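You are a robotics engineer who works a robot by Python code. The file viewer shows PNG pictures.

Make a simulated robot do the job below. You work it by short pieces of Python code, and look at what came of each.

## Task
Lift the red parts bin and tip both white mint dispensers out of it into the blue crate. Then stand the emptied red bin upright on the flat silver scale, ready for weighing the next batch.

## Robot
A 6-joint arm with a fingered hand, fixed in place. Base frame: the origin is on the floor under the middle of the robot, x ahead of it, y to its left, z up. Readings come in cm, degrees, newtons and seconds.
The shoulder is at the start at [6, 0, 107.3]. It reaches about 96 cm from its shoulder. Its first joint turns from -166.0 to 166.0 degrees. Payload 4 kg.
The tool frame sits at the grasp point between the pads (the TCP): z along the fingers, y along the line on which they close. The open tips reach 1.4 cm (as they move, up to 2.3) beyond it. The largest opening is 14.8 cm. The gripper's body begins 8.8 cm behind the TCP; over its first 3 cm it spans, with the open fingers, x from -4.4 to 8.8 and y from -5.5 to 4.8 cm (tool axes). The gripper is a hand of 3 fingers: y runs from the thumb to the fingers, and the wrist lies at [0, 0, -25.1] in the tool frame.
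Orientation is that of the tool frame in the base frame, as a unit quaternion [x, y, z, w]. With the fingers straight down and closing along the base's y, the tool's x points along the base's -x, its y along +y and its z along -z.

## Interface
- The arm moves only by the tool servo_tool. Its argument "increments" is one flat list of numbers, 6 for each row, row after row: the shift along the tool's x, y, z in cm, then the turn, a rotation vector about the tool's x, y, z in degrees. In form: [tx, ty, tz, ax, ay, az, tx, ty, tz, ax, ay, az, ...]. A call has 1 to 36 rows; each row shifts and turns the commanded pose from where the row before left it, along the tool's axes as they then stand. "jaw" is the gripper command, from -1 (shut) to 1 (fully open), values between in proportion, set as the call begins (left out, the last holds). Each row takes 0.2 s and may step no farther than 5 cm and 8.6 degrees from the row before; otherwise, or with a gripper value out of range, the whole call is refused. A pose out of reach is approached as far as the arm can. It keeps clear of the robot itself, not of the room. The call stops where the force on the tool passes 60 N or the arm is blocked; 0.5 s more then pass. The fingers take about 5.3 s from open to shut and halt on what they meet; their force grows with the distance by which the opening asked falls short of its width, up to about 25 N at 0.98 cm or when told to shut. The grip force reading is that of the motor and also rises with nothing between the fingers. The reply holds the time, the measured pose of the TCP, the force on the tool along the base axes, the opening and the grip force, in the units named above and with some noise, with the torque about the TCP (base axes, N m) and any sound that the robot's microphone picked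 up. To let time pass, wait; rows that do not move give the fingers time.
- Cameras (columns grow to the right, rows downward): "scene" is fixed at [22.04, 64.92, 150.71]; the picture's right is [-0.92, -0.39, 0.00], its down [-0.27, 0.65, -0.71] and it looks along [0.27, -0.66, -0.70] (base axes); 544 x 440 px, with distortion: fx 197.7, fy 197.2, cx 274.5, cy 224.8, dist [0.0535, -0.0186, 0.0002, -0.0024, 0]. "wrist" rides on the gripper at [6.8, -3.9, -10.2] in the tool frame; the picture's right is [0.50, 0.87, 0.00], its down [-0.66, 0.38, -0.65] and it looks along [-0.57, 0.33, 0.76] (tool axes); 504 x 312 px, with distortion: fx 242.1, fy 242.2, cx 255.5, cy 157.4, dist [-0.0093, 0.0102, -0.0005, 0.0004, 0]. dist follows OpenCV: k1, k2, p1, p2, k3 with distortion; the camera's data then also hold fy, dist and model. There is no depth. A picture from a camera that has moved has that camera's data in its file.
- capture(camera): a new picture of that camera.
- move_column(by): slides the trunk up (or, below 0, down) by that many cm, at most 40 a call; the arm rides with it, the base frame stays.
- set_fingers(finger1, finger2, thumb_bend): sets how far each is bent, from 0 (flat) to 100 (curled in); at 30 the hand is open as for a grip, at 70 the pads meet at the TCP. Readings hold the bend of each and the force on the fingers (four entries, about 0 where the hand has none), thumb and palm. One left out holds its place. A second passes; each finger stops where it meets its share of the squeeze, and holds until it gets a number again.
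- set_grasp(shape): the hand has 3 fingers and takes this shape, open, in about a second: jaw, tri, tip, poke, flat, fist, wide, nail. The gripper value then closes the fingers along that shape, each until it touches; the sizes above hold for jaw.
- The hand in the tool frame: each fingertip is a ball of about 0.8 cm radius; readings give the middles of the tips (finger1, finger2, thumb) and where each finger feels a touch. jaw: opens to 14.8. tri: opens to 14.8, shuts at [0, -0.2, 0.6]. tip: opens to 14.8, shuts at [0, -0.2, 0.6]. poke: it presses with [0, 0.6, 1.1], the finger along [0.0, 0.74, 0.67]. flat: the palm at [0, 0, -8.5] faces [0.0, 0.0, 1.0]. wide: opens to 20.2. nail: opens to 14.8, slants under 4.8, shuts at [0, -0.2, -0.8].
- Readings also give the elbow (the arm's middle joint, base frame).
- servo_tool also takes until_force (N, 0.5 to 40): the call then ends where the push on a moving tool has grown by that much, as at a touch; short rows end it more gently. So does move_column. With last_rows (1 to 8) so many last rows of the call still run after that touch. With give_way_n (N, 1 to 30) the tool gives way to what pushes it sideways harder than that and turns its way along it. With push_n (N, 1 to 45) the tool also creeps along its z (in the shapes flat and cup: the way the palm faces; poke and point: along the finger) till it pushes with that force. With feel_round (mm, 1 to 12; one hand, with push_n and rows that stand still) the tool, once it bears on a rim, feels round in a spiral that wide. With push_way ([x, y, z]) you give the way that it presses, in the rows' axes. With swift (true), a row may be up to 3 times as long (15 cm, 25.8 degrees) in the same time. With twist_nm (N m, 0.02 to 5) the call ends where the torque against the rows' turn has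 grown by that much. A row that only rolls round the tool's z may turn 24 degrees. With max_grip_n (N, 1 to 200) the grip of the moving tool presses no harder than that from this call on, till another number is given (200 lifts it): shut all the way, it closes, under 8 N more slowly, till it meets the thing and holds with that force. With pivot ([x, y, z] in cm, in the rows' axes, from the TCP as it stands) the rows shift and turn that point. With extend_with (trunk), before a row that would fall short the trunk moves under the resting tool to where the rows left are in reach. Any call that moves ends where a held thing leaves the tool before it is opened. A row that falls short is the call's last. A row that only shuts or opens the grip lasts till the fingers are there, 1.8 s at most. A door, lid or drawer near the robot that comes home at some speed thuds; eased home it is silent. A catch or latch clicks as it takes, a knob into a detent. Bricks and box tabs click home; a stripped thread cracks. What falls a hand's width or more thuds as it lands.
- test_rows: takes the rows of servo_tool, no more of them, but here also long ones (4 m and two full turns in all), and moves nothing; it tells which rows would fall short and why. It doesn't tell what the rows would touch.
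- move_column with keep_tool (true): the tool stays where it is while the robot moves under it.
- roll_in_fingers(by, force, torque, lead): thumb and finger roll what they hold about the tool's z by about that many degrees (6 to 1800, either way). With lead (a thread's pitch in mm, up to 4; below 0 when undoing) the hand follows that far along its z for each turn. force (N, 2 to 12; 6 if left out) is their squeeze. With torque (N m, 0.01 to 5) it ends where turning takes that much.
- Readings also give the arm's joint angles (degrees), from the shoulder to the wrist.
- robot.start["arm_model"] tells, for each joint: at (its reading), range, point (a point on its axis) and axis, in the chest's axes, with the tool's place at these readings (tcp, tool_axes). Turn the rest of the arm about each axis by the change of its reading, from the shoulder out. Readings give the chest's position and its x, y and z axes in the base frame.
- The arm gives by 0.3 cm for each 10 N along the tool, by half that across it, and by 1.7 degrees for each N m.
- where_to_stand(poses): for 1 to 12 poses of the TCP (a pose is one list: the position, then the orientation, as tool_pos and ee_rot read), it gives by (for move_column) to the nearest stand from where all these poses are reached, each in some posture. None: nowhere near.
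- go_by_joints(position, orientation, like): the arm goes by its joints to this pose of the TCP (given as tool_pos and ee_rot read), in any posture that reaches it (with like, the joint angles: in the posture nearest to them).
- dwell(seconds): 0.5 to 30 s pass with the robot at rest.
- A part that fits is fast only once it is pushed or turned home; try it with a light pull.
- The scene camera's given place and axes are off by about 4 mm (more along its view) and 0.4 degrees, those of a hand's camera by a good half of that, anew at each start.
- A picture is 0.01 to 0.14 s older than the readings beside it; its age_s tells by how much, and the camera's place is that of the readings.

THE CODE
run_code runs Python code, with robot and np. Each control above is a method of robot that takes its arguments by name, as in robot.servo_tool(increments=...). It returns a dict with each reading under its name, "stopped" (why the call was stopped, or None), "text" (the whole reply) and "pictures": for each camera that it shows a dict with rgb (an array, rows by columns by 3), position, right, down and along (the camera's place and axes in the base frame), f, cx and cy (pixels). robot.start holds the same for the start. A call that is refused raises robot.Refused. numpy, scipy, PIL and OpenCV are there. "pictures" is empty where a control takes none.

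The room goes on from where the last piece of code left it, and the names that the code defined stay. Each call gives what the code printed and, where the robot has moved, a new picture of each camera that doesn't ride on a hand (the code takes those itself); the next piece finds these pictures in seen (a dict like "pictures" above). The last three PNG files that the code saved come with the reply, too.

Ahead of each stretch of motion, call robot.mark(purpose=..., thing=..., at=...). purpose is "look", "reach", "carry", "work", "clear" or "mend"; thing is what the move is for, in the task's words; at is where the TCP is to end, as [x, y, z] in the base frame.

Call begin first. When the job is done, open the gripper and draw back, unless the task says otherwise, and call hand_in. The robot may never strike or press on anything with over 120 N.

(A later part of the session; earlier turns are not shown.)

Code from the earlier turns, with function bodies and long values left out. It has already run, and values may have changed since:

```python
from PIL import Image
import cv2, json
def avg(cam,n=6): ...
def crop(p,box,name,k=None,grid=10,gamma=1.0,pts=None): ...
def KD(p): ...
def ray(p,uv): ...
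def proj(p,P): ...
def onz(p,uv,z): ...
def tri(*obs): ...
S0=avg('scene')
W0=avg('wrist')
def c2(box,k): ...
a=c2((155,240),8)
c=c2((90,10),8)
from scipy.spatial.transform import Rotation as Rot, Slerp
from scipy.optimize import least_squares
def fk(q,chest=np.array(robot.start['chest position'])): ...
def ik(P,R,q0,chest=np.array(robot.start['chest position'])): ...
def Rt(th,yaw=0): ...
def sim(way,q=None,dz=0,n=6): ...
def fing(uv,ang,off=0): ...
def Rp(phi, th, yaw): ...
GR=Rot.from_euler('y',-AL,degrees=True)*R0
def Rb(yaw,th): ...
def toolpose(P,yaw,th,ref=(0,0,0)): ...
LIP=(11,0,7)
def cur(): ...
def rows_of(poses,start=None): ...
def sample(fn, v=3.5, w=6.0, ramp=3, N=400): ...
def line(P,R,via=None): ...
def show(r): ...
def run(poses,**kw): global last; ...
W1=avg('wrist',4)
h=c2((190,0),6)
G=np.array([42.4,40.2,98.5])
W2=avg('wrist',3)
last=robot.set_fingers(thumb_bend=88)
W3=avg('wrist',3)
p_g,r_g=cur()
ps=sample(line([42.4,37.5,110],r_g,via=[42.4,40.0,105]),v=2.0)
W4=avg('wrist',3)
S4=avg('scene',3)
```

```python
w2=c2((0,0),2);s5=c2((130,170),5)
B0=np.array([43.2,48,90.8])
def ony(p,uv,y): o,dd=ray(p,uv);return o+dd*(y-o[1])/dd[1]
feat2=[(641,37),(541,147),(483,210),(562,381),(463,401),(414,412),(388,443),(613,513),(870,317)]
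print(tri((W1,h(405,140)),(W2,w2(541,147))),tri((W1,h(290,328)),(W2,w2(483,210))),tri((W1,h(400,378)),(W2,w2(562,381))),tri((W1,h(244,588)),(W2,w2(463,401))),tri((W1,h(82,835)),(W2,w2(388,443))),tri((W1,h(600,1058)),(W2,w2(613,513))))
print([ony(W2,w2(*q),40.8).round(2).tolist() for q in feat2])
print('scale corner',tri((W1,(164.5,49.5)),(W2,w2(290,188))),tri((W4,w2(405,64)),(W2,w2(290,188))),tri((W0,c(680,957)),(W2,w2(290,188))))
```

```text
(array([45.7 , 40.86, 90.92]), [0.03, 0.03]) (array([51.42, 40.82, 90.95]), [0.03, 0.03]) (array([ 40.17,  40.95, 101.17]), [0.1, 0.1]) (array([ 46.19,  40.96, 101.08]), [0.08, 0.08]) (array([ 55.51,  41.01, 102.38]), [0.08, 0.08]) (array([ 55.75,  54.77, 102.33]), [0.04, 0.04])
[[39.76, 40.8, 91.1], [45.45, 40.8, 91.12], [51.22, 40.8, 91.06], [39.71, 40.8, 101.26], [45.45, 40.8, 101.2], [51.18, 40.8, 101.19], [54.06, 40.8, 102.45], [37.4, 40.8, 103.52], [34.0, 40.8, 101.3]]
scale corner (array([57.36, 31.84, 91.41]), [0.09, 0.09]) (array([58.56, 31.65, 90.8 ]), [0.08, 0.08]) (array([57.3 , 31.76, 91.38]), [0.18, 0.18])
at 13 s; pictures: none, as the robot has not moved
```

```python
MW=np.array([[39.76,40.8,91.1],[45.45,40.8,91.12],[51.22,40.8,91.06],[39.71,40.8,101.26],[45.45,40.8,101.2],[51.18,40.8,101.19],[54.3,40.83,102.45],[55.0,54.4,102.4],[34.0,40.8,101.3]])-B0
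MS=np.array([onz(S0,a(968,362),102.8),onz(S0,a(762,830),102.7),onz(S0,a(395,145),102.9),onz(S0,a(103,490),102.7),onz(S0,a(790,925),90.8),onz(S0,a(305,692),91),onz(S0,a(590,835),91)])-B0
def fitbin(obs,x0):
    def f(x):
        R=Rot.from_rotvec(x[3:]);return np.concatenate([proj(p,x[:3]+R.apply(m))-uv for p,m,uv in obs])
    s=least_squares(f,x0);print('rms',np.sqrt(np.mean(s.fun**2)).round(2));return s.x[:3],Rot.from_rotvec(s.x[3:])
obs=[(W4,m,w2(*q)) for m,q in zip(MW,[(629,32),(546,151),(500,218),(599,396),(508,416),(463,427),(443,457),(673,494),(885,331)])]
obs+=[(S4,m,s5(*q)) for m,q in zip(MS,[(757,407),(657,730),(318,312),(141,572),(677,790),(316,687),(527,751)])]
Pb,Rbin=fitbin(obs,np.r_[43,46,102,0,0,0.])
print(Pb,Rbin.as_euler('ZYX',degrees=True))
p,r=cur();Gp=Rbin.inv().apply(p-Pb);GR=Rbin.inv()*r;print(Gp)
# clearance model
def edges(c,pairs_,n=12): return np.concatenate([np.linspace(c[i],c[j],n) for i,j in pairs_])
bc=np.array([[x,y,z] for x in(-11.3,11.8) for y in(-7.4,7.4) for z in(0,12)])
BINP=edges(bc,[(i,j) for i in range(8) for j in range(i) if bin(i^j).count('1')==1],24)
HS=[((0,0,z),5.5) for z in(-13,-16,-19)]+[((0,0,-25),7.5),((6.8,-3.9,-10.5),2.8),((0,-3.5,-10),2),((3,1.8,-10),2),((-3,1.8,-10),2),((0,-3,-4),1.5),((5,3,-4),1.5),((-5,3,-4),1.5)]
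WALLS=[((31.2,4.6,91),(71,6.6,107)),((31.2,-24,91),(71,-22,107)),((31.2,-24,91),(33,6.6,107)),((69,-24,91),(71,6.6,107)),((28,-60,85),(90,90,92)),((65,34,91),(88,50,103)),((35,16,91),(57,32.5,93.4)),((49,-54,91),(64,-27,121))]
def dbox(P,bx): return np.linalg.norm(np.maximum(0,np.maximum(np.array(bx[0])-P,P-np.array(bx[1]))),axis=-1)
def clear(P,R):
    Rb_=R*GR.inv();pb=P-Rb_.apply(Gp);bp=pb+Rb_.apply(BINP)
    hp=P+R.apply([h_[0] for h_ in HS]);hr=np.array([h_[1] for h_ in HS])
    db=[dbox(bp,w_).min() for w_ in WALLS];dh=[(dbox(hp,w_)-hr).min() for w_ in WALLS]
    return 'bin %.1f(%d) hand %.1f(%d)'%(min(db),np.argmin(db),min(dh),np.argmin(dh))
from scipy.interpolate import PchipInterpolator
def state():
    p,r=cur();R=r*GR.inv();m=R.as_matrix()
    return p,R
def Rb3(yaw,th,roll): return Rot.from_euler('ZYX',[yaw,th,roll],degrees=True)
def spline(keys):
    keys=np.array(keys,float);dl=np.maximum(np.linalg.norm(np.diff(keys[:,:3],axis=0),axis=1)/3.5,np.linalg.norm(np.diff(keys[:,3:],axis=0),axis=1)/6)
    t=np.r_[0,np.cumsum(dl)];f=PchipInterpolator(t/t[-1],keys)
    def fn(s):
        k=f(s);return k[:3],Rb3(*k[3:])*GR
    return fn
def check(ps,step=1):
    q=np.array(last['joint angles']);ch=np.array(last['chest position'])
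    for i,(P,R) in enumerate(ps):
        q,e=ik(P,R,q,ch);Rb_=R*GR.inv()
        if i%step==0 or i==len(ps)-1: print(i,P.round(1),'tilt %.0f'%np.degrees(np.arccos(Rb_.as_matrix()[2,2])),'lip',(P+Rb_.apply(np.array(LIP)-Gp)).round(0),q[[0,1,3,4,5,6]].round().astype(int),'%.1f'%e,clear(P,R))
YW=-125
def key(lip,yaw,th): return list(toolpose(lip,yaw,th,LIP)[0])+[yaw,th,0]
keys=[list(p)+list(Rbin.as_euler('ZYX',degrees=True)),[43,24,118,-40,0,0],[45,10,120,-100,10,0],key([53,-9,109],YW,40),key([54,-7,103.5],YW,70),key([55,-5,102],YW,90),key([55,-4,104],YW,110),key([55,-3.5,108],YW,128),key([55,-3.5,113],YW,140)]
ps=sample(spline(keys));check(ps,2)
```

```text
rms 0.69
[ 42.47683489  45.09598363 101.57147615] [ 6.636957    0.42036628 -7.38968752]
[-0.91739269 -8.57985842  7.4705537 ]
0 [ 42.5  37.1 110.4] tilt 7 lip [ 54.  47. 109.] [-57  17 102 -50  58 -27] 0.0 bin 8.9(4) hand 17.8(4)
2 [ 42.5  34.5 112.3] tilt 5 lip [ 55.  42. 111.] [-56  14 102 -51  62 -23] 0.0 bin 9.0(5) hand 19.3(6)
4 [ 42.6  31.  114.7] tilt 3 lip [ 56.  36. 114.] [-55  11 102 -52  69 -17] 0.0 bin 7.0(5) hand 21.2(6)
6 [ 42.8  27.7 116.6] tilt 1 lip [ 57.  30. 116.] [-53  10 101 -54  76 -12] 0.0 bin 7.0(5) hand 21.6(0)
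8 [ 43.   24.5 117.9] tilt 0 lip [ 58.  24. 117.] [-50   9  99 -57  84  -7] 0.0 bin 8.9(5) hand 20.4(0)
10 [ 43.2  21.6 118.5] tilt 0 lip [ 57.  18. 118.] [-47  10  97 -59  91  -3] 0.0 bin 7.3(0) hand 19.2(0)
12 [ 43.4  18.9 119. ] tilt 1 lip [ 57.  13. 118.] [-44  10  95 -59  98   0] 0.0 bin 4.6(0) hand 18.3(0)
14 [ 43.7  16.3 119.5] tilt 3 lip [ 55.   7. 118.] [-39  11  92 -59 103   2] 0.0 bin 4.3(0) hand 17.5(0)
16 [ 44.1  13.7 119.8] tilt 5 lip [ 54.   3. 118.] [-34  12  90 -58 107   5] 0.0 bin 4.3(0) hand 16.8(0)
18 [ 44.7  11.  120. ] tilt 9 lip [ 52.  -1. 118.] [-28  12  88 -55 110   9] 0.0 bin 4.4(0) hand 16.1(0)
20 [ 45.9   8.4 119.8] tilt 13 lip [ 51.  -5. 117.] [-21  13  86 -50 109  13] 0.0 bin 4.1(0) hand 15.1(0)
22 [ 48.    6.3 119. ] tilt 21 lip [ 51.  -7. 114.] [-14  13  86 -41 102  17] 0.0 bin 3.2(0) hand 14.1(0)
24 [ 50.1   4.5 117.9] tilt 31 lip [ 52.  -9. 111.] [ -7  12  88 -30  92  21] 0.0 bin 2.3(0) hand 13.3(0)
26 [ 51.    2.9 116.9] tilt 42 lip [ 53.  -9. 109.] [  0   9  95 -14  79  19] 0.0 bin 1.6(0) hand 12.2(0)
28 [ 50.4   2.  115.9] tilt 54 lip [ 54.  -8. 106.] [  8   5 105   3  68   8] 0.0 bin 1.0(0) hand 11.3(0)
30 [ 49.4   1.2 115.1] tilt 65 lip [ 54.  -7. 104.] [ 16   3 114  22  64  -9] 0.0 bin 0.4(0) hand 10.4(0)
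32 [ 48.6   0.4 114.4] tilt 77 lip [ 54.  -6. 103.] [ 24   3 121  39  66 -30] 0.0 bin 0.1(0) hand 9.8(0)
34 [ 47.8  -0.4 113.9] tilt 89 lip [ 55.  -5. 102.] [ 31   6 128  49  75 -51] 0.0 bin 0.0(0) hand 9.4(0)
36 [ 46.5  -1.6 114.3] tilt 101 lip [ 55.  -4. 103.] [ 38  10 132  52  88 -68] 0.0 bin 0.0(0) hand 7.7(2)
38 [ 45.1  -3.1 115.2] tilt 112 lip [ 55.  -4. 104.] [ 44  15 135  49 103 -84] 0.0 bin 0.0(0) hand 4.4(1)
40 [ 43.9  -4.4 116.5] tilt 124 lip [ 55.  -4. 107.] [ 47  21 137  42 119 -99] 0.0 bin 1.7(0) hand 0.9(1)
42 [ 42.9  -5.8 118.8] tilt 135 lip [ 55.  -3. 111.] [  49   25  137   33  136 -114] 0.0 bin 3.9(7) hand -1.1(1)
44 [ 42.6  -6.3 120.3] tilt 140 lip [ 55.  -3. 113.] [  49   26  137   28  145 -121] 0.0 bin 3.6(7) hand -1.4(1)
at 13 s; pictures: none, as the robot has not moved
```

```python
YW=-128
K1=[list(p)+list(Rbin.as_euler('ZYX',degrees=True)),[43,24,118.5,-40,0,0],[45,8,120.5,-100,8,0],key([53,-12,111],YW,38)]
K2=[key([54,-11.5,104.5],YW,70),key([55,-10,102],YW,90),key([56,-8.5,104],YW,108),key([56,-7,110],YW,124),key([56,-6,117],YW,138)]
ps=sample(spline(K1+K2));check(ps,2)
ps1=sample(spline(K1));print(len(ps1),robot.test_rows(increments=rows_of(ps[1::2]+ps[-1:]))['text'])
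```

```text
0 [ 42.5  37.1 110.4] tilt 7 lip [ 54.  47. 109.] [-57  17 102 -50  58 -27] 0.0 bin 9.0(4) hand 17.8(4)
2 [ 42.5  34.6 112.5] tilt 5 lip [ 55.  42. 111.] [-56  14 102 -51  63 -23] 0.0 bin 9.0(5) hand 19.5(6)
4 [ 42.6  31.2 115. ] tilt 3 lip [ 56.  36. 114.] [-55  11 101 -52  70 -17] 0.0 bin 7.2(5) hand 21.6(6)
6 [ 42.8  27.8 117.1] tilt 1 lip [ 57.  30. 116.] [-53  10 100 -55  77 -12] 0.0 bin 7.4(5) hand 22.0(0)
8 [ 43.   24.5 118.4] tilt 0 lip [ 58.  24. 118.] [-50   9  98 -57  85  -8] 0.0 bin 9.4(5) hand 20.7(0)
10 [ 43.2  21.2 119. ] tilt 0 lip [ 57.  18. 119.] [-47   9  97 -59  92  -4] 0.0 bin 7.2(0) hand 19.4(0)
12 [ 43.4  18.1 119.6] tilt 1 lip [ 57.  12. 119.] [-43  10  95 -60  98  -1] 0.0 bin 4.9(0) hand 18.2(0)
14 [ 43.8  15.  120. ] tilt 3 lip [ 55.   6. 119.] [-38  10  92 -60 104   2] 0.0 bin 5.0(0) hand 17.3(0)
16 [ 44.2  11.9 120.3] tilt 4 lip [ 54.   1. 119.] [-32  11  90 -59 108   4] 0.0 bin 5.1(0) hand 16.5(0)
18 [ 44.8   8.8 120.5] tilt 7 lip [ 52.  -4. 119.] [-26  12  88 -57 111   7] 0.0 bin 5.4(0) hand 15.8(0)
20 [ 46.1   6.1 120.4] tilt 12 lip [ 51.  -8. 118.] [-19  13  86 -53 111  11] 0.0 bin 5.4(0) hand 14.8(0)
22 [ 48.4   4.1 120. ] tilt 19 lip [ 51. -10. 116.] [-12  14  83 -45 107  15] 0.0 bin 5.1(0) hand 14.7(0)
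24 [ 50.7   2.2 119.4] tilt 28 lip [ 52. -11. 113.] [ -5  14  84 -34  99  19] 0.0 bin 5.0(0) hand 14.7(0)
26 [ 51.8   0.3 118.6] tilt 39 lip [ 53. -12. 111.] [  2  11  89 -20  86  18] 0.0 bin 4.9(3) hand 14.2(0)
28 [ 51.2  -1.3 117.6] tilt 51 lip [ 54. -12. 108.] [11  7 99 -2 74  9] 0.0 bin 3.8(1) hand 13.6(0)
30 [ 50.1  -2.6 116.5] tilt 63 lip [ 54. -12. 106.] [ 19   4 108  16  68  -7] 0.0 bin 1.8(1) hand 13.1(0)
32 [ 49.1  -3.8 115.3] tilt 75 lip [ 54. -11. 104.] [ 28   4 117  33  69 -27] 0.0 bin 2.3(1) hand 12.2(7)
34 [ 48.2  -4.8 114. ] tilt 86 lip [ 55. -10. 102.] [ 36   7 124  45  76 -48] 0.0 bin 3.2(1) hand 10.1(7)
36 [ 47.4  -5.8 114.2] tilt 98 lip [ 56.  -9. 103.] [ 42  12 128  49  87 -65] 0.0 bin 3.3(3) hand 8.3(2)
38 [ 46.5  -6.6 115.5] tilt 110 lip [ 56.  -8. 104.] [ 46  16 130  49 101 -79] 0.0 bin 2.9(3) hand 5.6(1)
40 [ 45.1  -7.2 119. ] tilt 122 lip [ 56.  -7. 109.] [ 49  18 132  44 117 -90] 0.0 bin 4.3(7) hand 4.3(1)
42 [ 44.   -7.7 122.8] tilt 133 lip [ 56.  -6. 114.] [  50   19  134   39  133 -101] 0.0 bin 4.7(7) hand 3.6(1)
44 [ 43.6  -7.9 124.6] tilt 138 lip [ 56.  -6. 117.] [  50   19  134   36  141 -106] 0.0 bin 5.3(7) hand 3.4(1)
28 every row is in reach
fingertips at the last pose, as now bent (base frame): [[45.1, -10.0, 127.5], [46.2, -8.3, 121.3], [43.8, -9.1, 124.2]]
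at 13 s; pictures: scene
```

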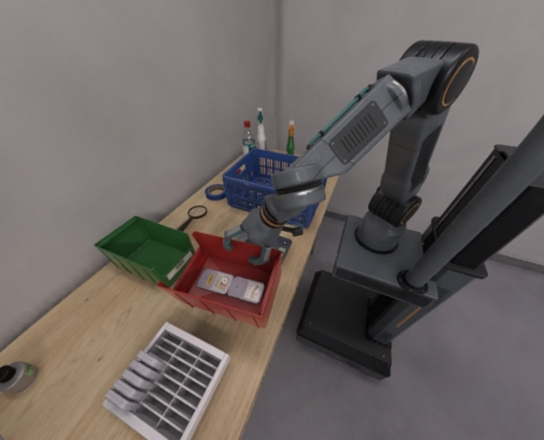

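```python
K1[-1]=key([53,-11,111],YW,38)
ps1=sample(spline(K1))
robot.mark(purpose='carry',thing='red parts bin',at=ps1[-1][0].round(1).tolist())
run(ps1)
W5=avg('wrist',3);S5=avg('scene',3)
CR=[[31.2,6.6,107],[71,6.6,107],[71,-24,107],[31.2,-24,107],[60,-24,107],[50,-24,107],[40,-24,107]]
crop(W5,(0,0,504,312),'a.png',k=2,grid=20,gamma=.8,pts=CR)
crop(S5,(190,60,390,260),'b.png',k=5,grid=20,gamma=.8)
```

```text
{'stopped': None, 't': 19.8, 'tool_pos': [51.47, 1.31, 118.73], 'ee_rot': [0.929, 0.363, 0.069, -0.007], 'wrist_force': [0.3, 0.0, -3.5], 'wrist_torque': [0.17, 0.32, -0.01], 'width': 2.21, 'grip_force': 16.2, 'bend': [52.0, 51.0, 90.0], 'finger forces': [7.8, 8.6, 0.1, 0.0, 17.0, 0.1], 'fingertips': [[3.41, 2.24, 0.69], [-3.31, 2.96, 0.57], [-0.05, 1.09, -0.52]], 'touch': [[4.06, 1.73, -6.81], [-3.34, 2.4, 0.66], [0.07, 1.66, -0.64]], 'joint angles': [0.2, 10.7, 0.0, 89.0, -21.5, 87.0, 20.8], "joints allow a turn about the tool's z of": [150.0, -190.0]}
at 20 s; pictures: scene, a.png, b.png
```

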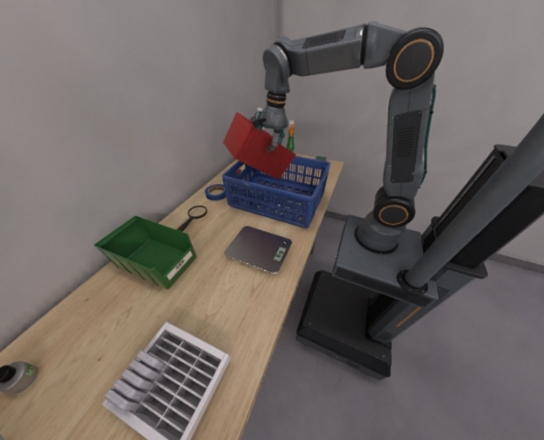

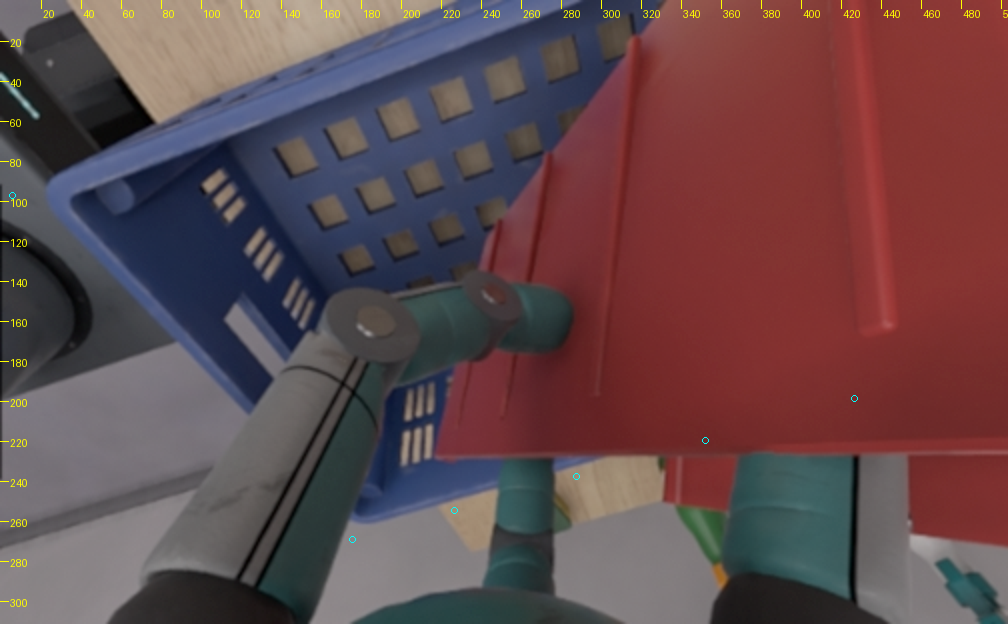

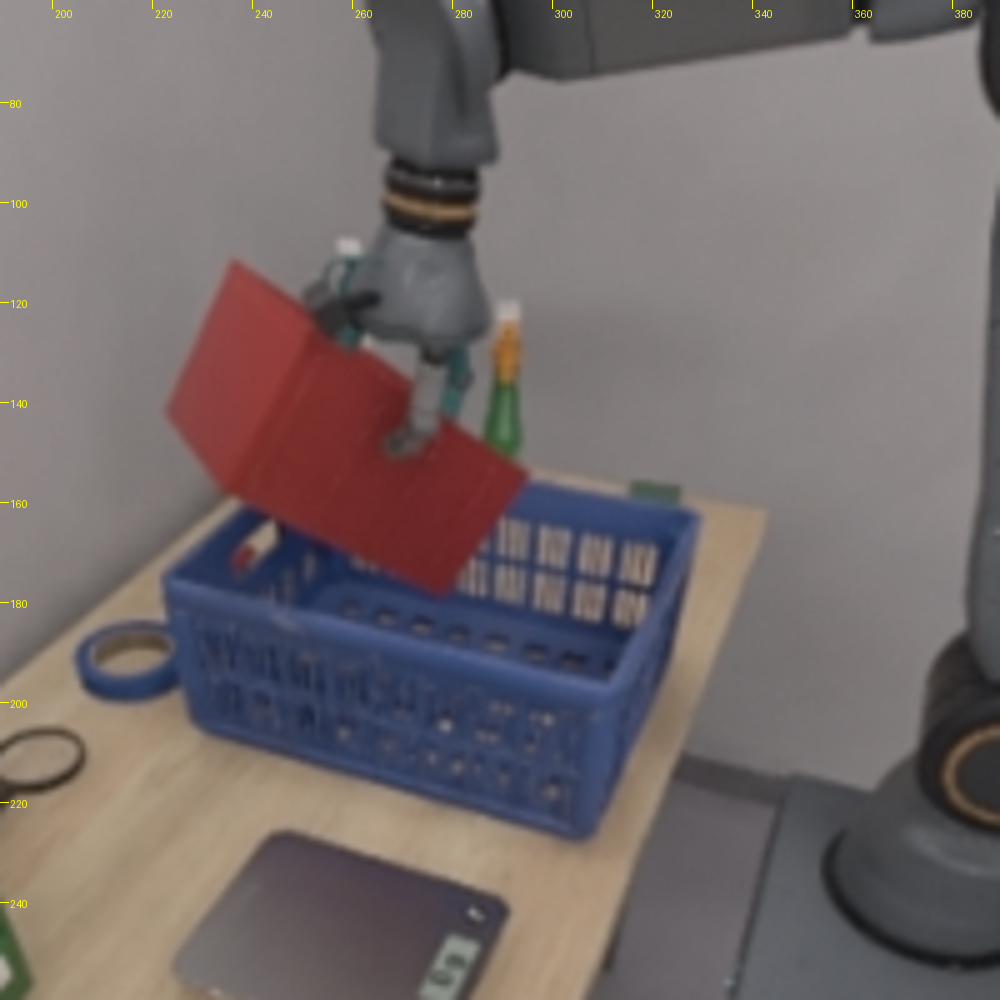

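```python
s6=c2((190,60),5)
print('near corner',tri((S5,s6(612,695)),(W5,w2(52,192))))
print('far corner',tri((S5,s6(700,512)),(W5,w2(358,521))))
print('bottle neck',tri((S5,s6(506,380)),(W5,w2(720,565))))
print('white neck',tri((S0,(260.3,122.5)),(W5,w2(942,565))))
for z in(105,106,107):print(z,[onz(W5,w2(*q),z)[:2].round(1).tolist() for q in[(75,200),(400,75),(440,507),(590,460),(240,403)]])
```

```text
near corner (array([ 32.06,   5.99, 106.48]), [0.26, 0.26])
far corner (array([ 31.81, -23.42, 106.53]), [0.53, 0.53])
bottle neck (array([ 61.42, -54.58, 103.12]), [0.64, 0.64])
white neck (array([ 115.23, -122.45,   84.31]), [0.31, 0.31])
105 [[31.7, 5.4], [48.9, 5.5], [38.0, -25.8], [51.3, -25.2], [30.5, -9.2]]
106 [[32.5, 5.5], [49.1, 5.6], [38.6, -24.4], [51.3, -23.8], [31.4, -8.5]]
107 [[33.4, 5.6], [49.2, 5.7], [39.2, -23.0], [51.4, -22.5], [32.3, -7.8]]
at 20 s; pictures: none, as the robot has not moved
```

```python
WALLS[7]=((50,-60,91),(90,-45,121))
p,R_=state()
K2=[list(p)+list(R_.as_euler('ZYX',degrees=True)),key([53.5,-10,107.5],YW,57),key([54,-10,104],YW,75),key([55,-9.7,102],YW,90),key([55.5,-8.5,104],YW,108),key([56,-7,109.5],YW,124)]
ps2=sample(spline(K2),v=2,w=3.6);check(ps2,2)
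import re
mins=[min(map(float,re.findall(r'(-?\d+\.\d)\(',clear(*q)))) for q in ps2];print(min(mins))
if min(mins)>2.4:
    robot.mark(purpose='work',thing='red parts bin',at=ps2[-1][0].round(1).tolist())
    run(ps2+[ps2[-1]]*2);print(last['text'][-400:])
    W6=avg('wrist',3);S6=avg('scene',3)
    crop(W6,(0,0,504,312),'a.png',k=2,grid=20,gamma=.8)
    crop(S6,(190,60,390,260),'b.png',k=5,grid=20,gamma=.8)
```

```text
0 [ 51.4   1.3 118.7] tilt 39 lip [ 53. -11. 111.] [  1  10  90 -21  86  21] 0.0 bin 4.4(0) hand 14.1(0)
2 [ 51.2   1.1 118.5] tilt 44 lip [ 53. -11. 110.] [  3   8  94 -13  81  18] 0.0 bin 4.1(0) hand 14.0(0)
4 [ 50.9   0.6 118.2] tilt 51 lip [ 53. -10. 109.] [ 8  6 99 -3 74 13] 0.0 bin 3.6(0) hand 13.7(0)
6 [ 50.4  -0.  117.7] tilt 58 lip [ 54. -10. 107.] [ 13   4 105   8  69   4] 0.0 bin 3.3(0) hand 13.3(0)
8 [ 49.8  -1.  116.9] tilt 65 lip [ 54. -10. 106.] [ 18   3 110  19  67  -7] 0.0 bin 3.3(0) hand 12.8(0)
10 [ 49.1  -2.2 116. ] tilt 72 lip [ 54. -10. 105.] [ 24   3 116  30  67 -20] 0.0 bin 3.5(1) hand 12.3(0)
12 [ 48.6  -3.3 115.1] tilt 79 lip [ 54. -10. 103.] [ 30   4 120  39  70 -34] 0.0 bin 3.5(1) hand 12.0(0)
14 [ 48.2  -4.3 114.1] tilt 86 lip [ 55. -10. 102.] [ 35   7 124  45  75 -47] 0.0 bin 3.6(1) hand 10.9(1)
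16 [ 47.7  -5.2 114. ] tilt 93 lip [ 55. -10. 102.] [ 39   9 127  48  82 -58] 0.0 bin 3.7(3) hand 9.2(2)
18 [ 47.   -5.9 114.4] tilt 100 lip [ 55.  -9. 103.] [ 43  12 129  49  90 -68] 0.0 bin 3.5(3) hand 7.8(2)
20 [ 46.2  -6.4 115.1] tilt 107 lip [ 55.  -9. 104.] [ 46  15 130  49  98 -77] 0.0 bin 3.1(0) hand 6.4(1)
22 [ 45.6  -6.9 116.3] tilt 114 lip [ 56.  -8. 106.] [ 48  17 132  47 107 -84] 0.0 bin 2.8(0) hand 4.8(1)
24 [ 45.1  -7.2 118.2] tilt 121 lip [ 56.  -7. 108.] [ 49  18 133  45 116 -91] 0.0 bin 4.7(0) hand 3.9(1)
26 [ 44.9  -7.3 119.1] tilt 124 lip [ 56.  -7. 110.] [ 49  19 133  44 120 -93] 0.0 bin 5.7(0) hand 3.7(1)
2.8
{'stopped': None, 't': 25.8, 'tool_pos': [44.78, -7.05, 119.14], 'ee_rot': [0.645, 0.232, 0.636, -0.354], 'wrist_force': [0.0, -1.2, -3.0], 'mean force': [0.12, 0.36, -3.09], 'wrist_torque': [0.11, 0.29, -0.03], 'width': 2.4, 'grip_force': 14.5, 'bend': [51.0, 52.0, 92.0], 'finger forces': [10.6, 4.2, 0.0, 0.1, 13.9, 0.0], 'fingertips': [[3.13, 3.06, 0.56], [-3.36, 2.52, 0.64], [-0.04, 1.22, -0.81]], 'touch': [[3.28, 2.5, 0.62], [-3.39, 1.87, 0.78], [0.05, 1.64, -0.71]], 'joint angles': [49.3, 18.6, 0.0, 132.8, 43.9, 119.5, -92.8], "joints allow a turn about the tool's z of": [260.0, -80.0]}
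4], [-0.04, 1.22, -0.81]]
touch: [[3.28, 2.5, 0.62], [-3.39, 1.87, 0.78], [0.05, 1.64, -0.71]]
joint angles: [49.3, 18.6, 0.0, 132.8, 43.9, 119.5, -92.8]
elbow: [16.55, -12.14, 143.39]
joints allow a turn about the tool's z of: [260.0, -80.0]
trunk travel left (down, up): [-50.4, 8.6]
chest position: [0.04, 0.02, 107.28]
chest axes: [[1.0, 0.0, -0.0002], [0.0, 1.0, 0.0001], [0.0002, -0.0001, 1.0]]
at 26 s; pictures: scene, a.png, b.png
```

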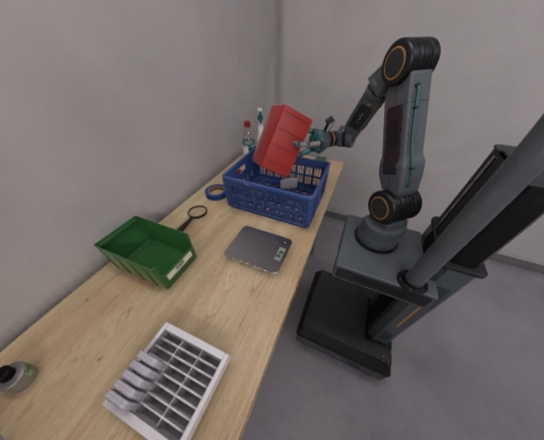

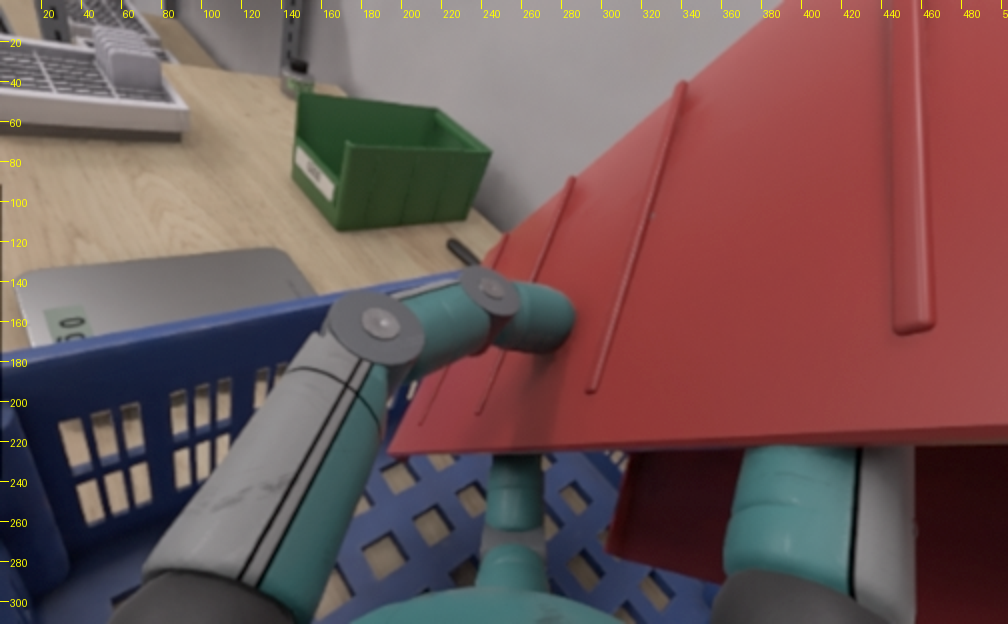

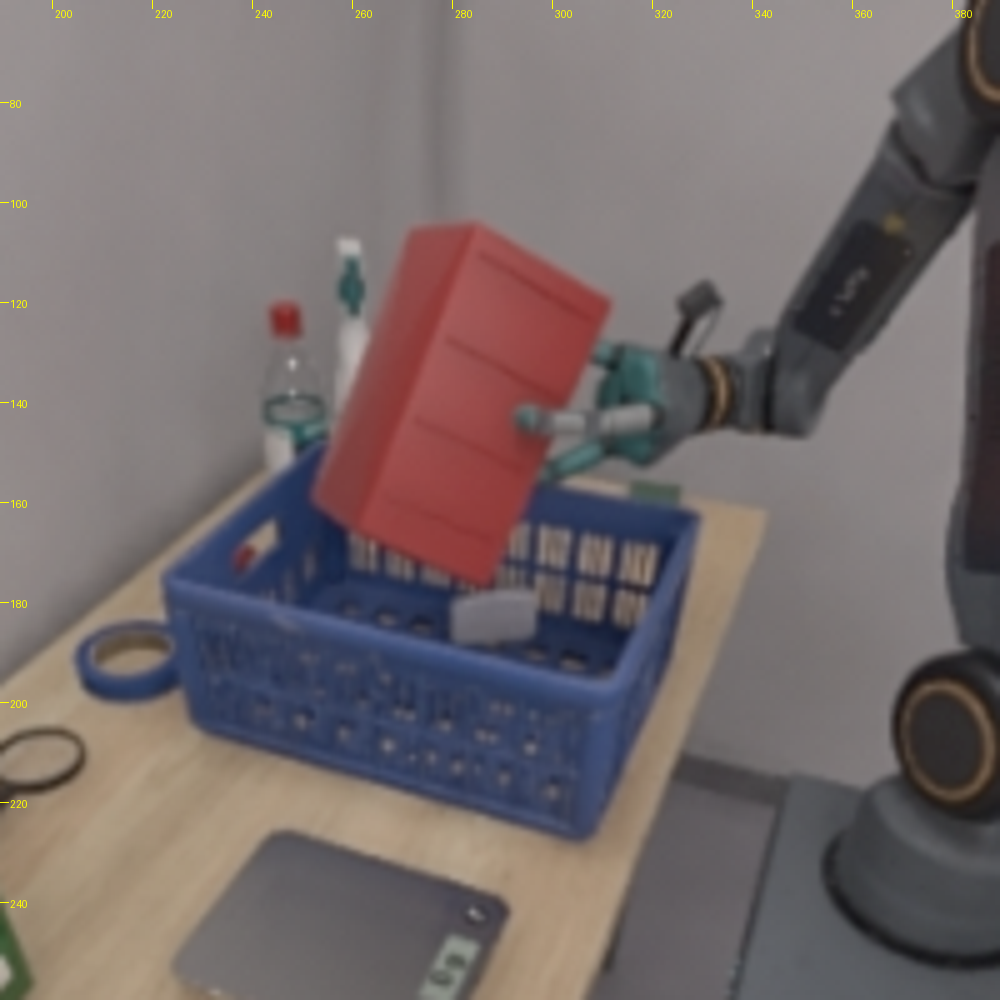

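```python
S6=avg('scene',12);W6=avg('wrist',6)
crop(S6,(235,160,325,230),'a.png',k=12,gamma=.7)
crop(S0,(235,160,325,230),'b.png',k=12,gamma=.7)
crop(W6,(130,180,504,312),'c.png',k=3,grid=20,gamma=.55)
obs=[(W6,m,w2(*q)) for m,q in zip(MW,[(683,82),(572,178),(504,235),(593,392),(479,414),(421,425),(388,452),(607,552),(932,326)])]
obs+=[(S6,m,s6(*q)) for m,q in [(MS[0],(612,301)),(MS[2],(490,587)),((-11.2,-7,0),(476,221)),((-11.2,7,0),(410,231)),((11.2,7,0),(311,497))]]
p,R_=state();Pb,Rbin=fitbin(obs,np.r_[p-R_.apply(Gp),R_.as_rotvec()])
print('gravity in bin',Rbin.inv().apply([0,0,-1]).round(3),np.degrees(np.arccos(Rbin.as_matrix()[2,2])),'lip',Pb+Rbin.apply(LIP),'rel',(R_.inv()*Rbin).as_rotvec(degrees=True))
print([onz(S6,s6(*q),92).round(1) for q in[(455,643),(535,637),(490,648)]])
```

```text
rms 0.56
gravity in bin [0.833 0.248 0.494] 119.59102866435072 lip [ 53.86909034  -6.85699174 107.63228528] rel [13.96690279 -2.46235859 -7.93676394]
[array([ 52.6, -16.1,  92. ]), array([ 45.2, -20.4,  92. ]), array([ 48.9, -16.7,  92. ])]
at 26 s; pictures: a.png, b.png, c.png
```

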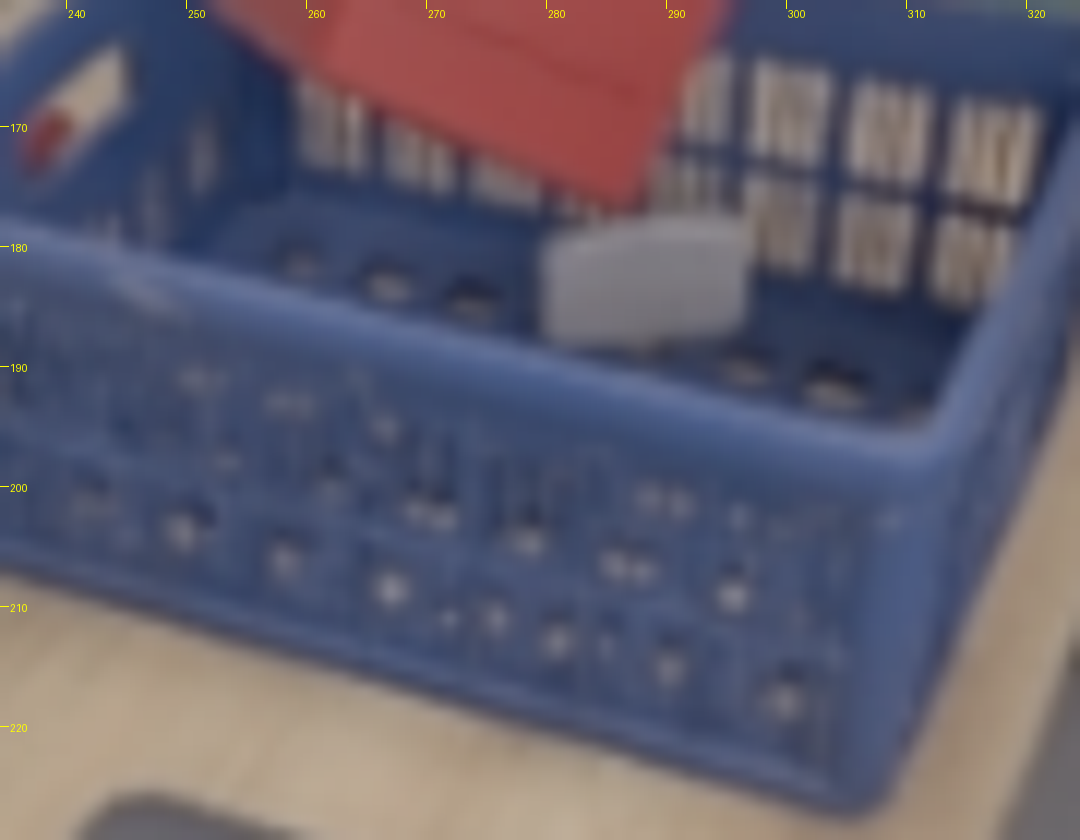

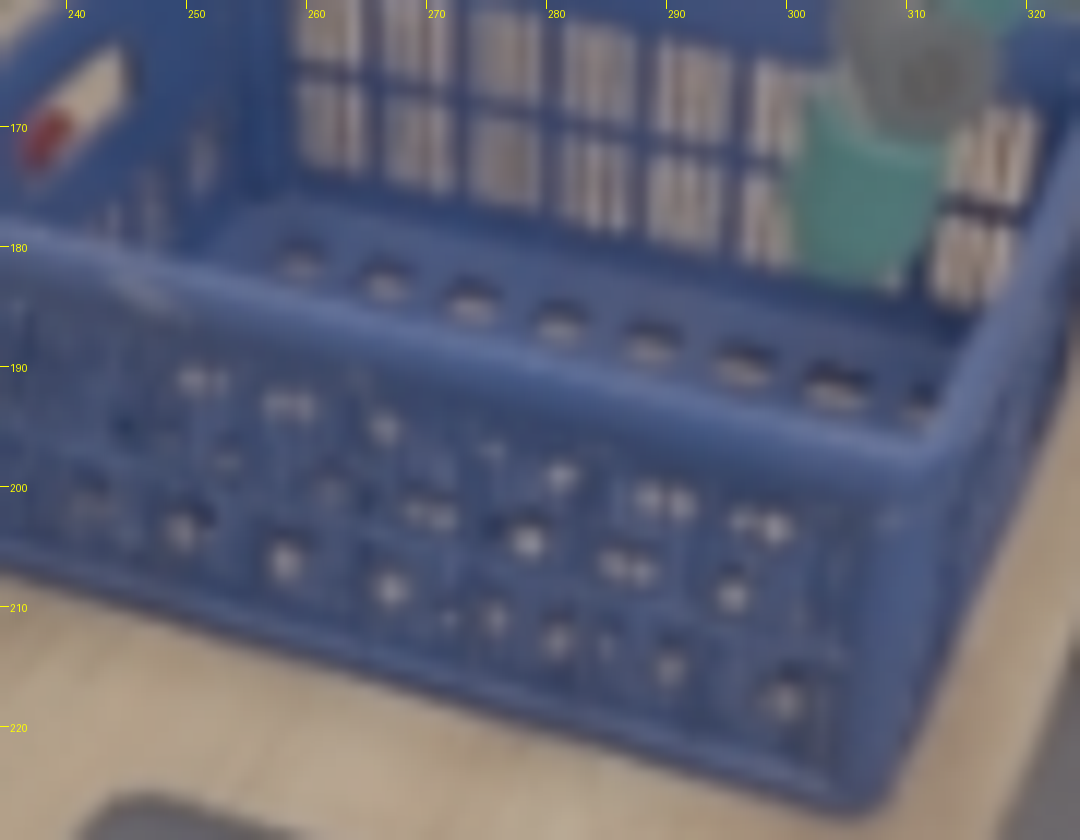

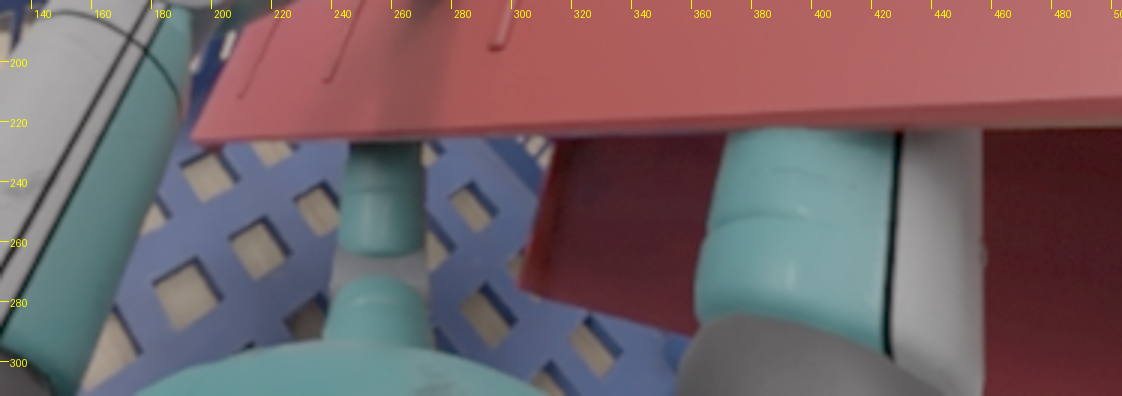

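```python
def ortho(p,z,x0=28,x1=74,y0=-26,y1=9,k=14):
    ys,xs=np.meshgrid(np.arange(y1,y0,-1/k),np.arange(x1,x0,-1/k))
    P=np.stack([xs,ys,np.full_like(xs,z)],-1).reshape(-1,3)-p['position'];K,D=KD(p)
    C=np.stack([P@p['right'],P@p['down'],np.maximum(P@p['along'],.1)],1)
    uv=cv2.projectPoints(C,np.zeros(3),np.zeros(3),K,D)[0].reshape(*xs.shape,2).astype(np.float32)
    return (255*(cv2.remap(p['rgb'],uv[...,0],uv[...,1],cv2.INTER_CUBIC)/255.)**.7).astype(np.uint8)
Image.fromarray(np.hstack([ortho(S0,91.6),ortho(S6,91.6),ortho(W6,91.6)])).save('a.png')
print(robot.capture(camera='scene').keys());print(last['text'][:300])
```

```text
dict_keys(['stopped', 'text', 'taken', 'pictures'])
t: 25.8
tool_pos: [44.78, -7.05, 119.14]
ee_rot: [0.645, 0.232, 0.636, -0.354]
wrist_force: [0.0, -1.2, -3.0]
mean force: [0.12, 0.36, -3.09]
wrist_torque: [0.11, 0.29, -0.03]
width: 2.4
grip_force: 14.5
shape: fingers
bend: [51.0, 52.0, 92.0]
finger forces: [10.6, 4.2, 0.0, 0.1, 13.9, 0.0]
fingerti
at 26 s; pictures: a.png
```

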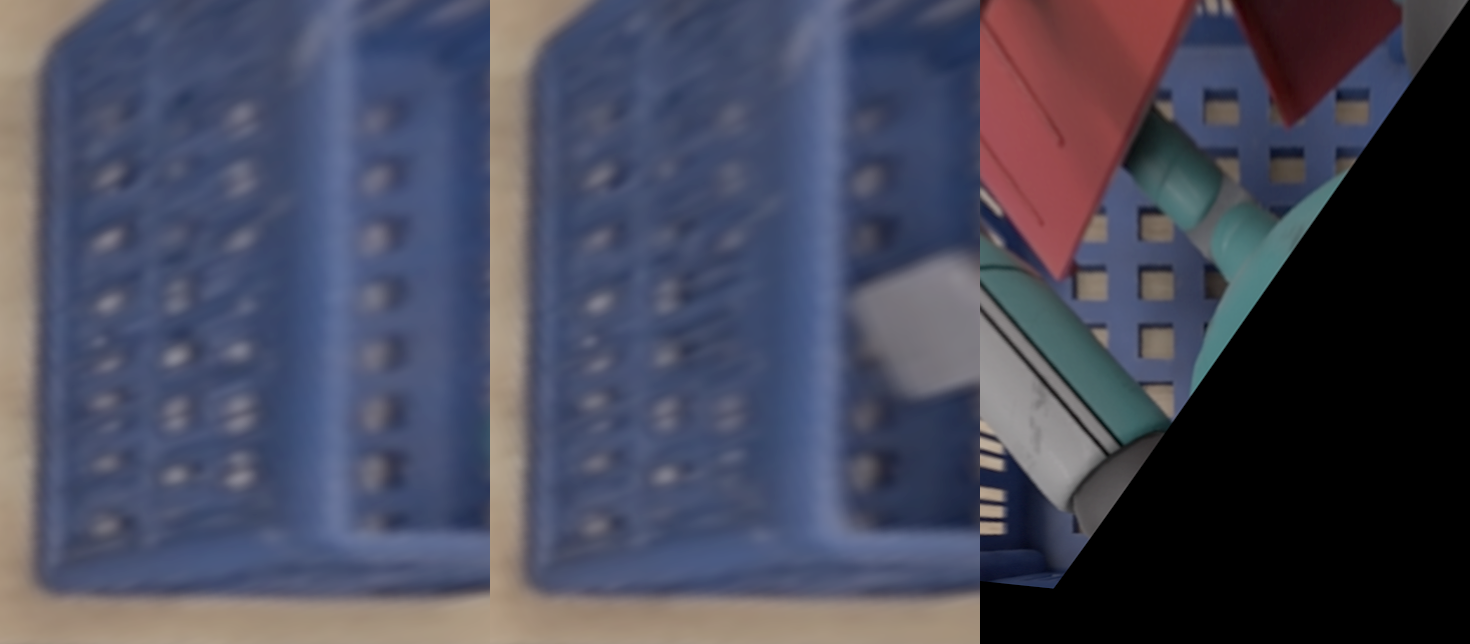

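```python
Gp_up,GR_up=Gp.copy(),GR
p,r=cur();Gp_dn,GR_dn=Rbin.inv().apply(p-Pb),Rbin.inv()*r
def both(ps,step=1):
    global Gp,GR
    sv=Gp,GR;m=[]
    for Gp,GR in((Gp_up,GR_up),(Gp_dn,GR_dn)):
        check(ps,step);m.append(min(min(map(float,re.findall(r'(-?\d+\.\d)\(',clear(*q)))) for q in ps))
    Gp,GR=sv;return m
p,R_=state()
K3=[list(p)+[YW,124,0],[44.6,-7.5,122.3,YW,133,0],[44.6,-7.8,125.4,YW,142,0]]
ps3=sample(spline(K3),v=2,w=4.5,ramp=2);m=both(ps3);print(m,robot.test_rows(increments=rows_of(ps3))['text'])
if min(m)>2.4:
    robot.mark(purpose='work',thing='red parts bin',at=ps3[-1][0].round(1).tolist())
    run(ps3+[ps3[-1]]*3);print(last['text'][-300:])
    W7=avg('wrist',3);S7=avg('scene',6)
    crop(W7,(0,0,504,312),'a.png',k=2,grid=20,gamma=.8)
    crop(S7,(210,90,360,240),'b.png',k=7,grid=20,gamma=.7)
```

```text
0 [ 44.7  -7.1 119.6] tilt 125 lip [ 56.  -7. 110.] [ 49  19 133  43 121 -94] 0.0 bin 6.2(0) hand 3.6(1)
1 [ 44.6  -7.3 120.9] tilt 129 lip [ 56.  -6. 112.] [ 49  19 133  42 126 -97] 0.0 bin 7.3(0) hand 3.3(1)
2 [ 44.6  -7.5 122.3] tilt 133 lip [ 57.  -6. 114.] [  49   19  133   40  132 -101] 0.0 bin 8.4(0) hand 3.0(1)
3 [ 44.6  -7.7 123.7] tilt 137 lip [ 57.  -6. 116.] [  49   20  134   39  138 -105] 0.0 bin 9.3(3) hand 2.6(1)
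4 [ 44.6  -7.8 124.9] tilt 141 lip [ 57.  -6. 118.] [  48   20  134   37  143 -109] 0.0 bin 9.8(3) hand 2.2(1)
5 [ 44.6  -7.8 125.4] tilt 142 lip [ 57.  -5. 118.] [  48   20  134   36  146 -111] 0.0 bin 10.2(3) hand 2.1(1)
0 [ 44.7  -7.1 119.6] tilt 121 lip [ 54.  -7. 108.] [ 49  19 133  43 121 -94] 0.0 bin 4.8(1) hand 3.6(1)
1 [ 44.6  -7.3 120.9] tilt 124 lip [ 54.  -6. 110.] [ 49  19 133  42 126 -97] 0.0 bin 5.6(1) hand 3.3(1)
2 [ 44.6  -7.5 122.3] tilt 128 lip [ 55.  -6. 112.] [  49   19  133   40  132 -101] 0.0 bin 6.8(1) hand 3.0(1)
3 [ 44.6  -7.7 123.7] tilt 132 lip [ 55.  -6. 114.] [  49   20  134   39  138 -105] 0.0 bin 8.1(1) hand 2.6(1)
4 [ 44.6  -7.8 124.9] tilt 135 lip [ 56.  -5. 116.] [  48   20  134   37  143 -109] 0.0 bin 9.1(0) hand 2.2(1)
5 [ 44.6  -7.8 125.4] tilt 137 lip [ 56.  -5. 116.] [  48   20  134   36  146 -111] 0.0 bin 9.5(0) hand 2.1(1)
[2.1, 2.1] every row is in reach
fingertips at the last pose, as now bent (base frame): [[47.2, -10.6, 128.0], [47.4, -7.7, 122.0], [45.2, -9.1, 124.9]]
at 26 s; pictures: scene
```

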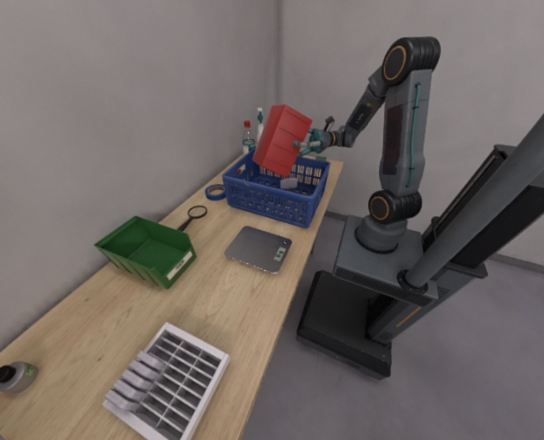

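```python
K3=[list(p)+[YW,124,0],[44.6,-7.5,122.3,YW,133,0],[44.6,-7.8,125.9,YW,142,0]]
ps3=sample(spline(K3),v=2,w=4.5,ramp=2)
robot.mark(purpose='work',thing='red parts bin',at=ps3[-1][0].round(1).tolist())
run(ps3+[ps3[-1]]*3);print(last['text'][-300:])
W7=avg('wrist',3);S7=avg('scene',6)
crop(W7,(0,0,504,312),'a.png',k=2,grid=20,gamma=.8)
crop(S7,(210,90,360,240),'b.png',k=7,grid=20,gamma=.7)
```

```text
{'stopped': None, 't': 27.6, 'tool_pos': [44.85, -7.98, 125.91], 'ee_rot': [0.533, 0.187, 0.72, -0.404], 'wrist_force': [0.4, -0.1, -3.4], 'mean force': [-0.3, -0.03, -3.4], 'wrist_torque': [0.14, 0.31, 0.02], 'width': 2.43, 'grip_force': 16.1, 'bend': [51.0, 52.0, 92.0], 'finger forces': [11.1, 5.1, 0.1, 0.1, 15.2, 0.0], 'fingertips': [[3.13, 3.06, 0.56], [-3.36, 2.52, 0.64], [-0.01, 1.37, -0.67]], 'touch': [[3.32, 2.66, 0.6], [-3.4, 1.86, 0.69], [-0.04, 1.82, -0.62]], 'joint angles': [47.6, 19.9, 0.0, 133.0, 36.6, 145.3, -109.0], "joints allow a turn about the tool's z of": [280.0, -60.0]}
angles: [47.6, 19.9, 0.0, 133.0, 36.6, 145.3, -109.0]
elbow: [17.47, -12.73, 142.97]
joints allow a turn about the tool's z of: [280.0, -60.0]
trunk travel left (down, up): [-50.4, 8.6]
chest position: [0.04, 0.02, 107.28]
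chest axes: [[1.0, 0.0, -0.0002], [0.0, 1.0, 0.0001], [0.0002, -0.0001, 1.0]]
at 28 s; pictures: scene, a.png, b.png
```

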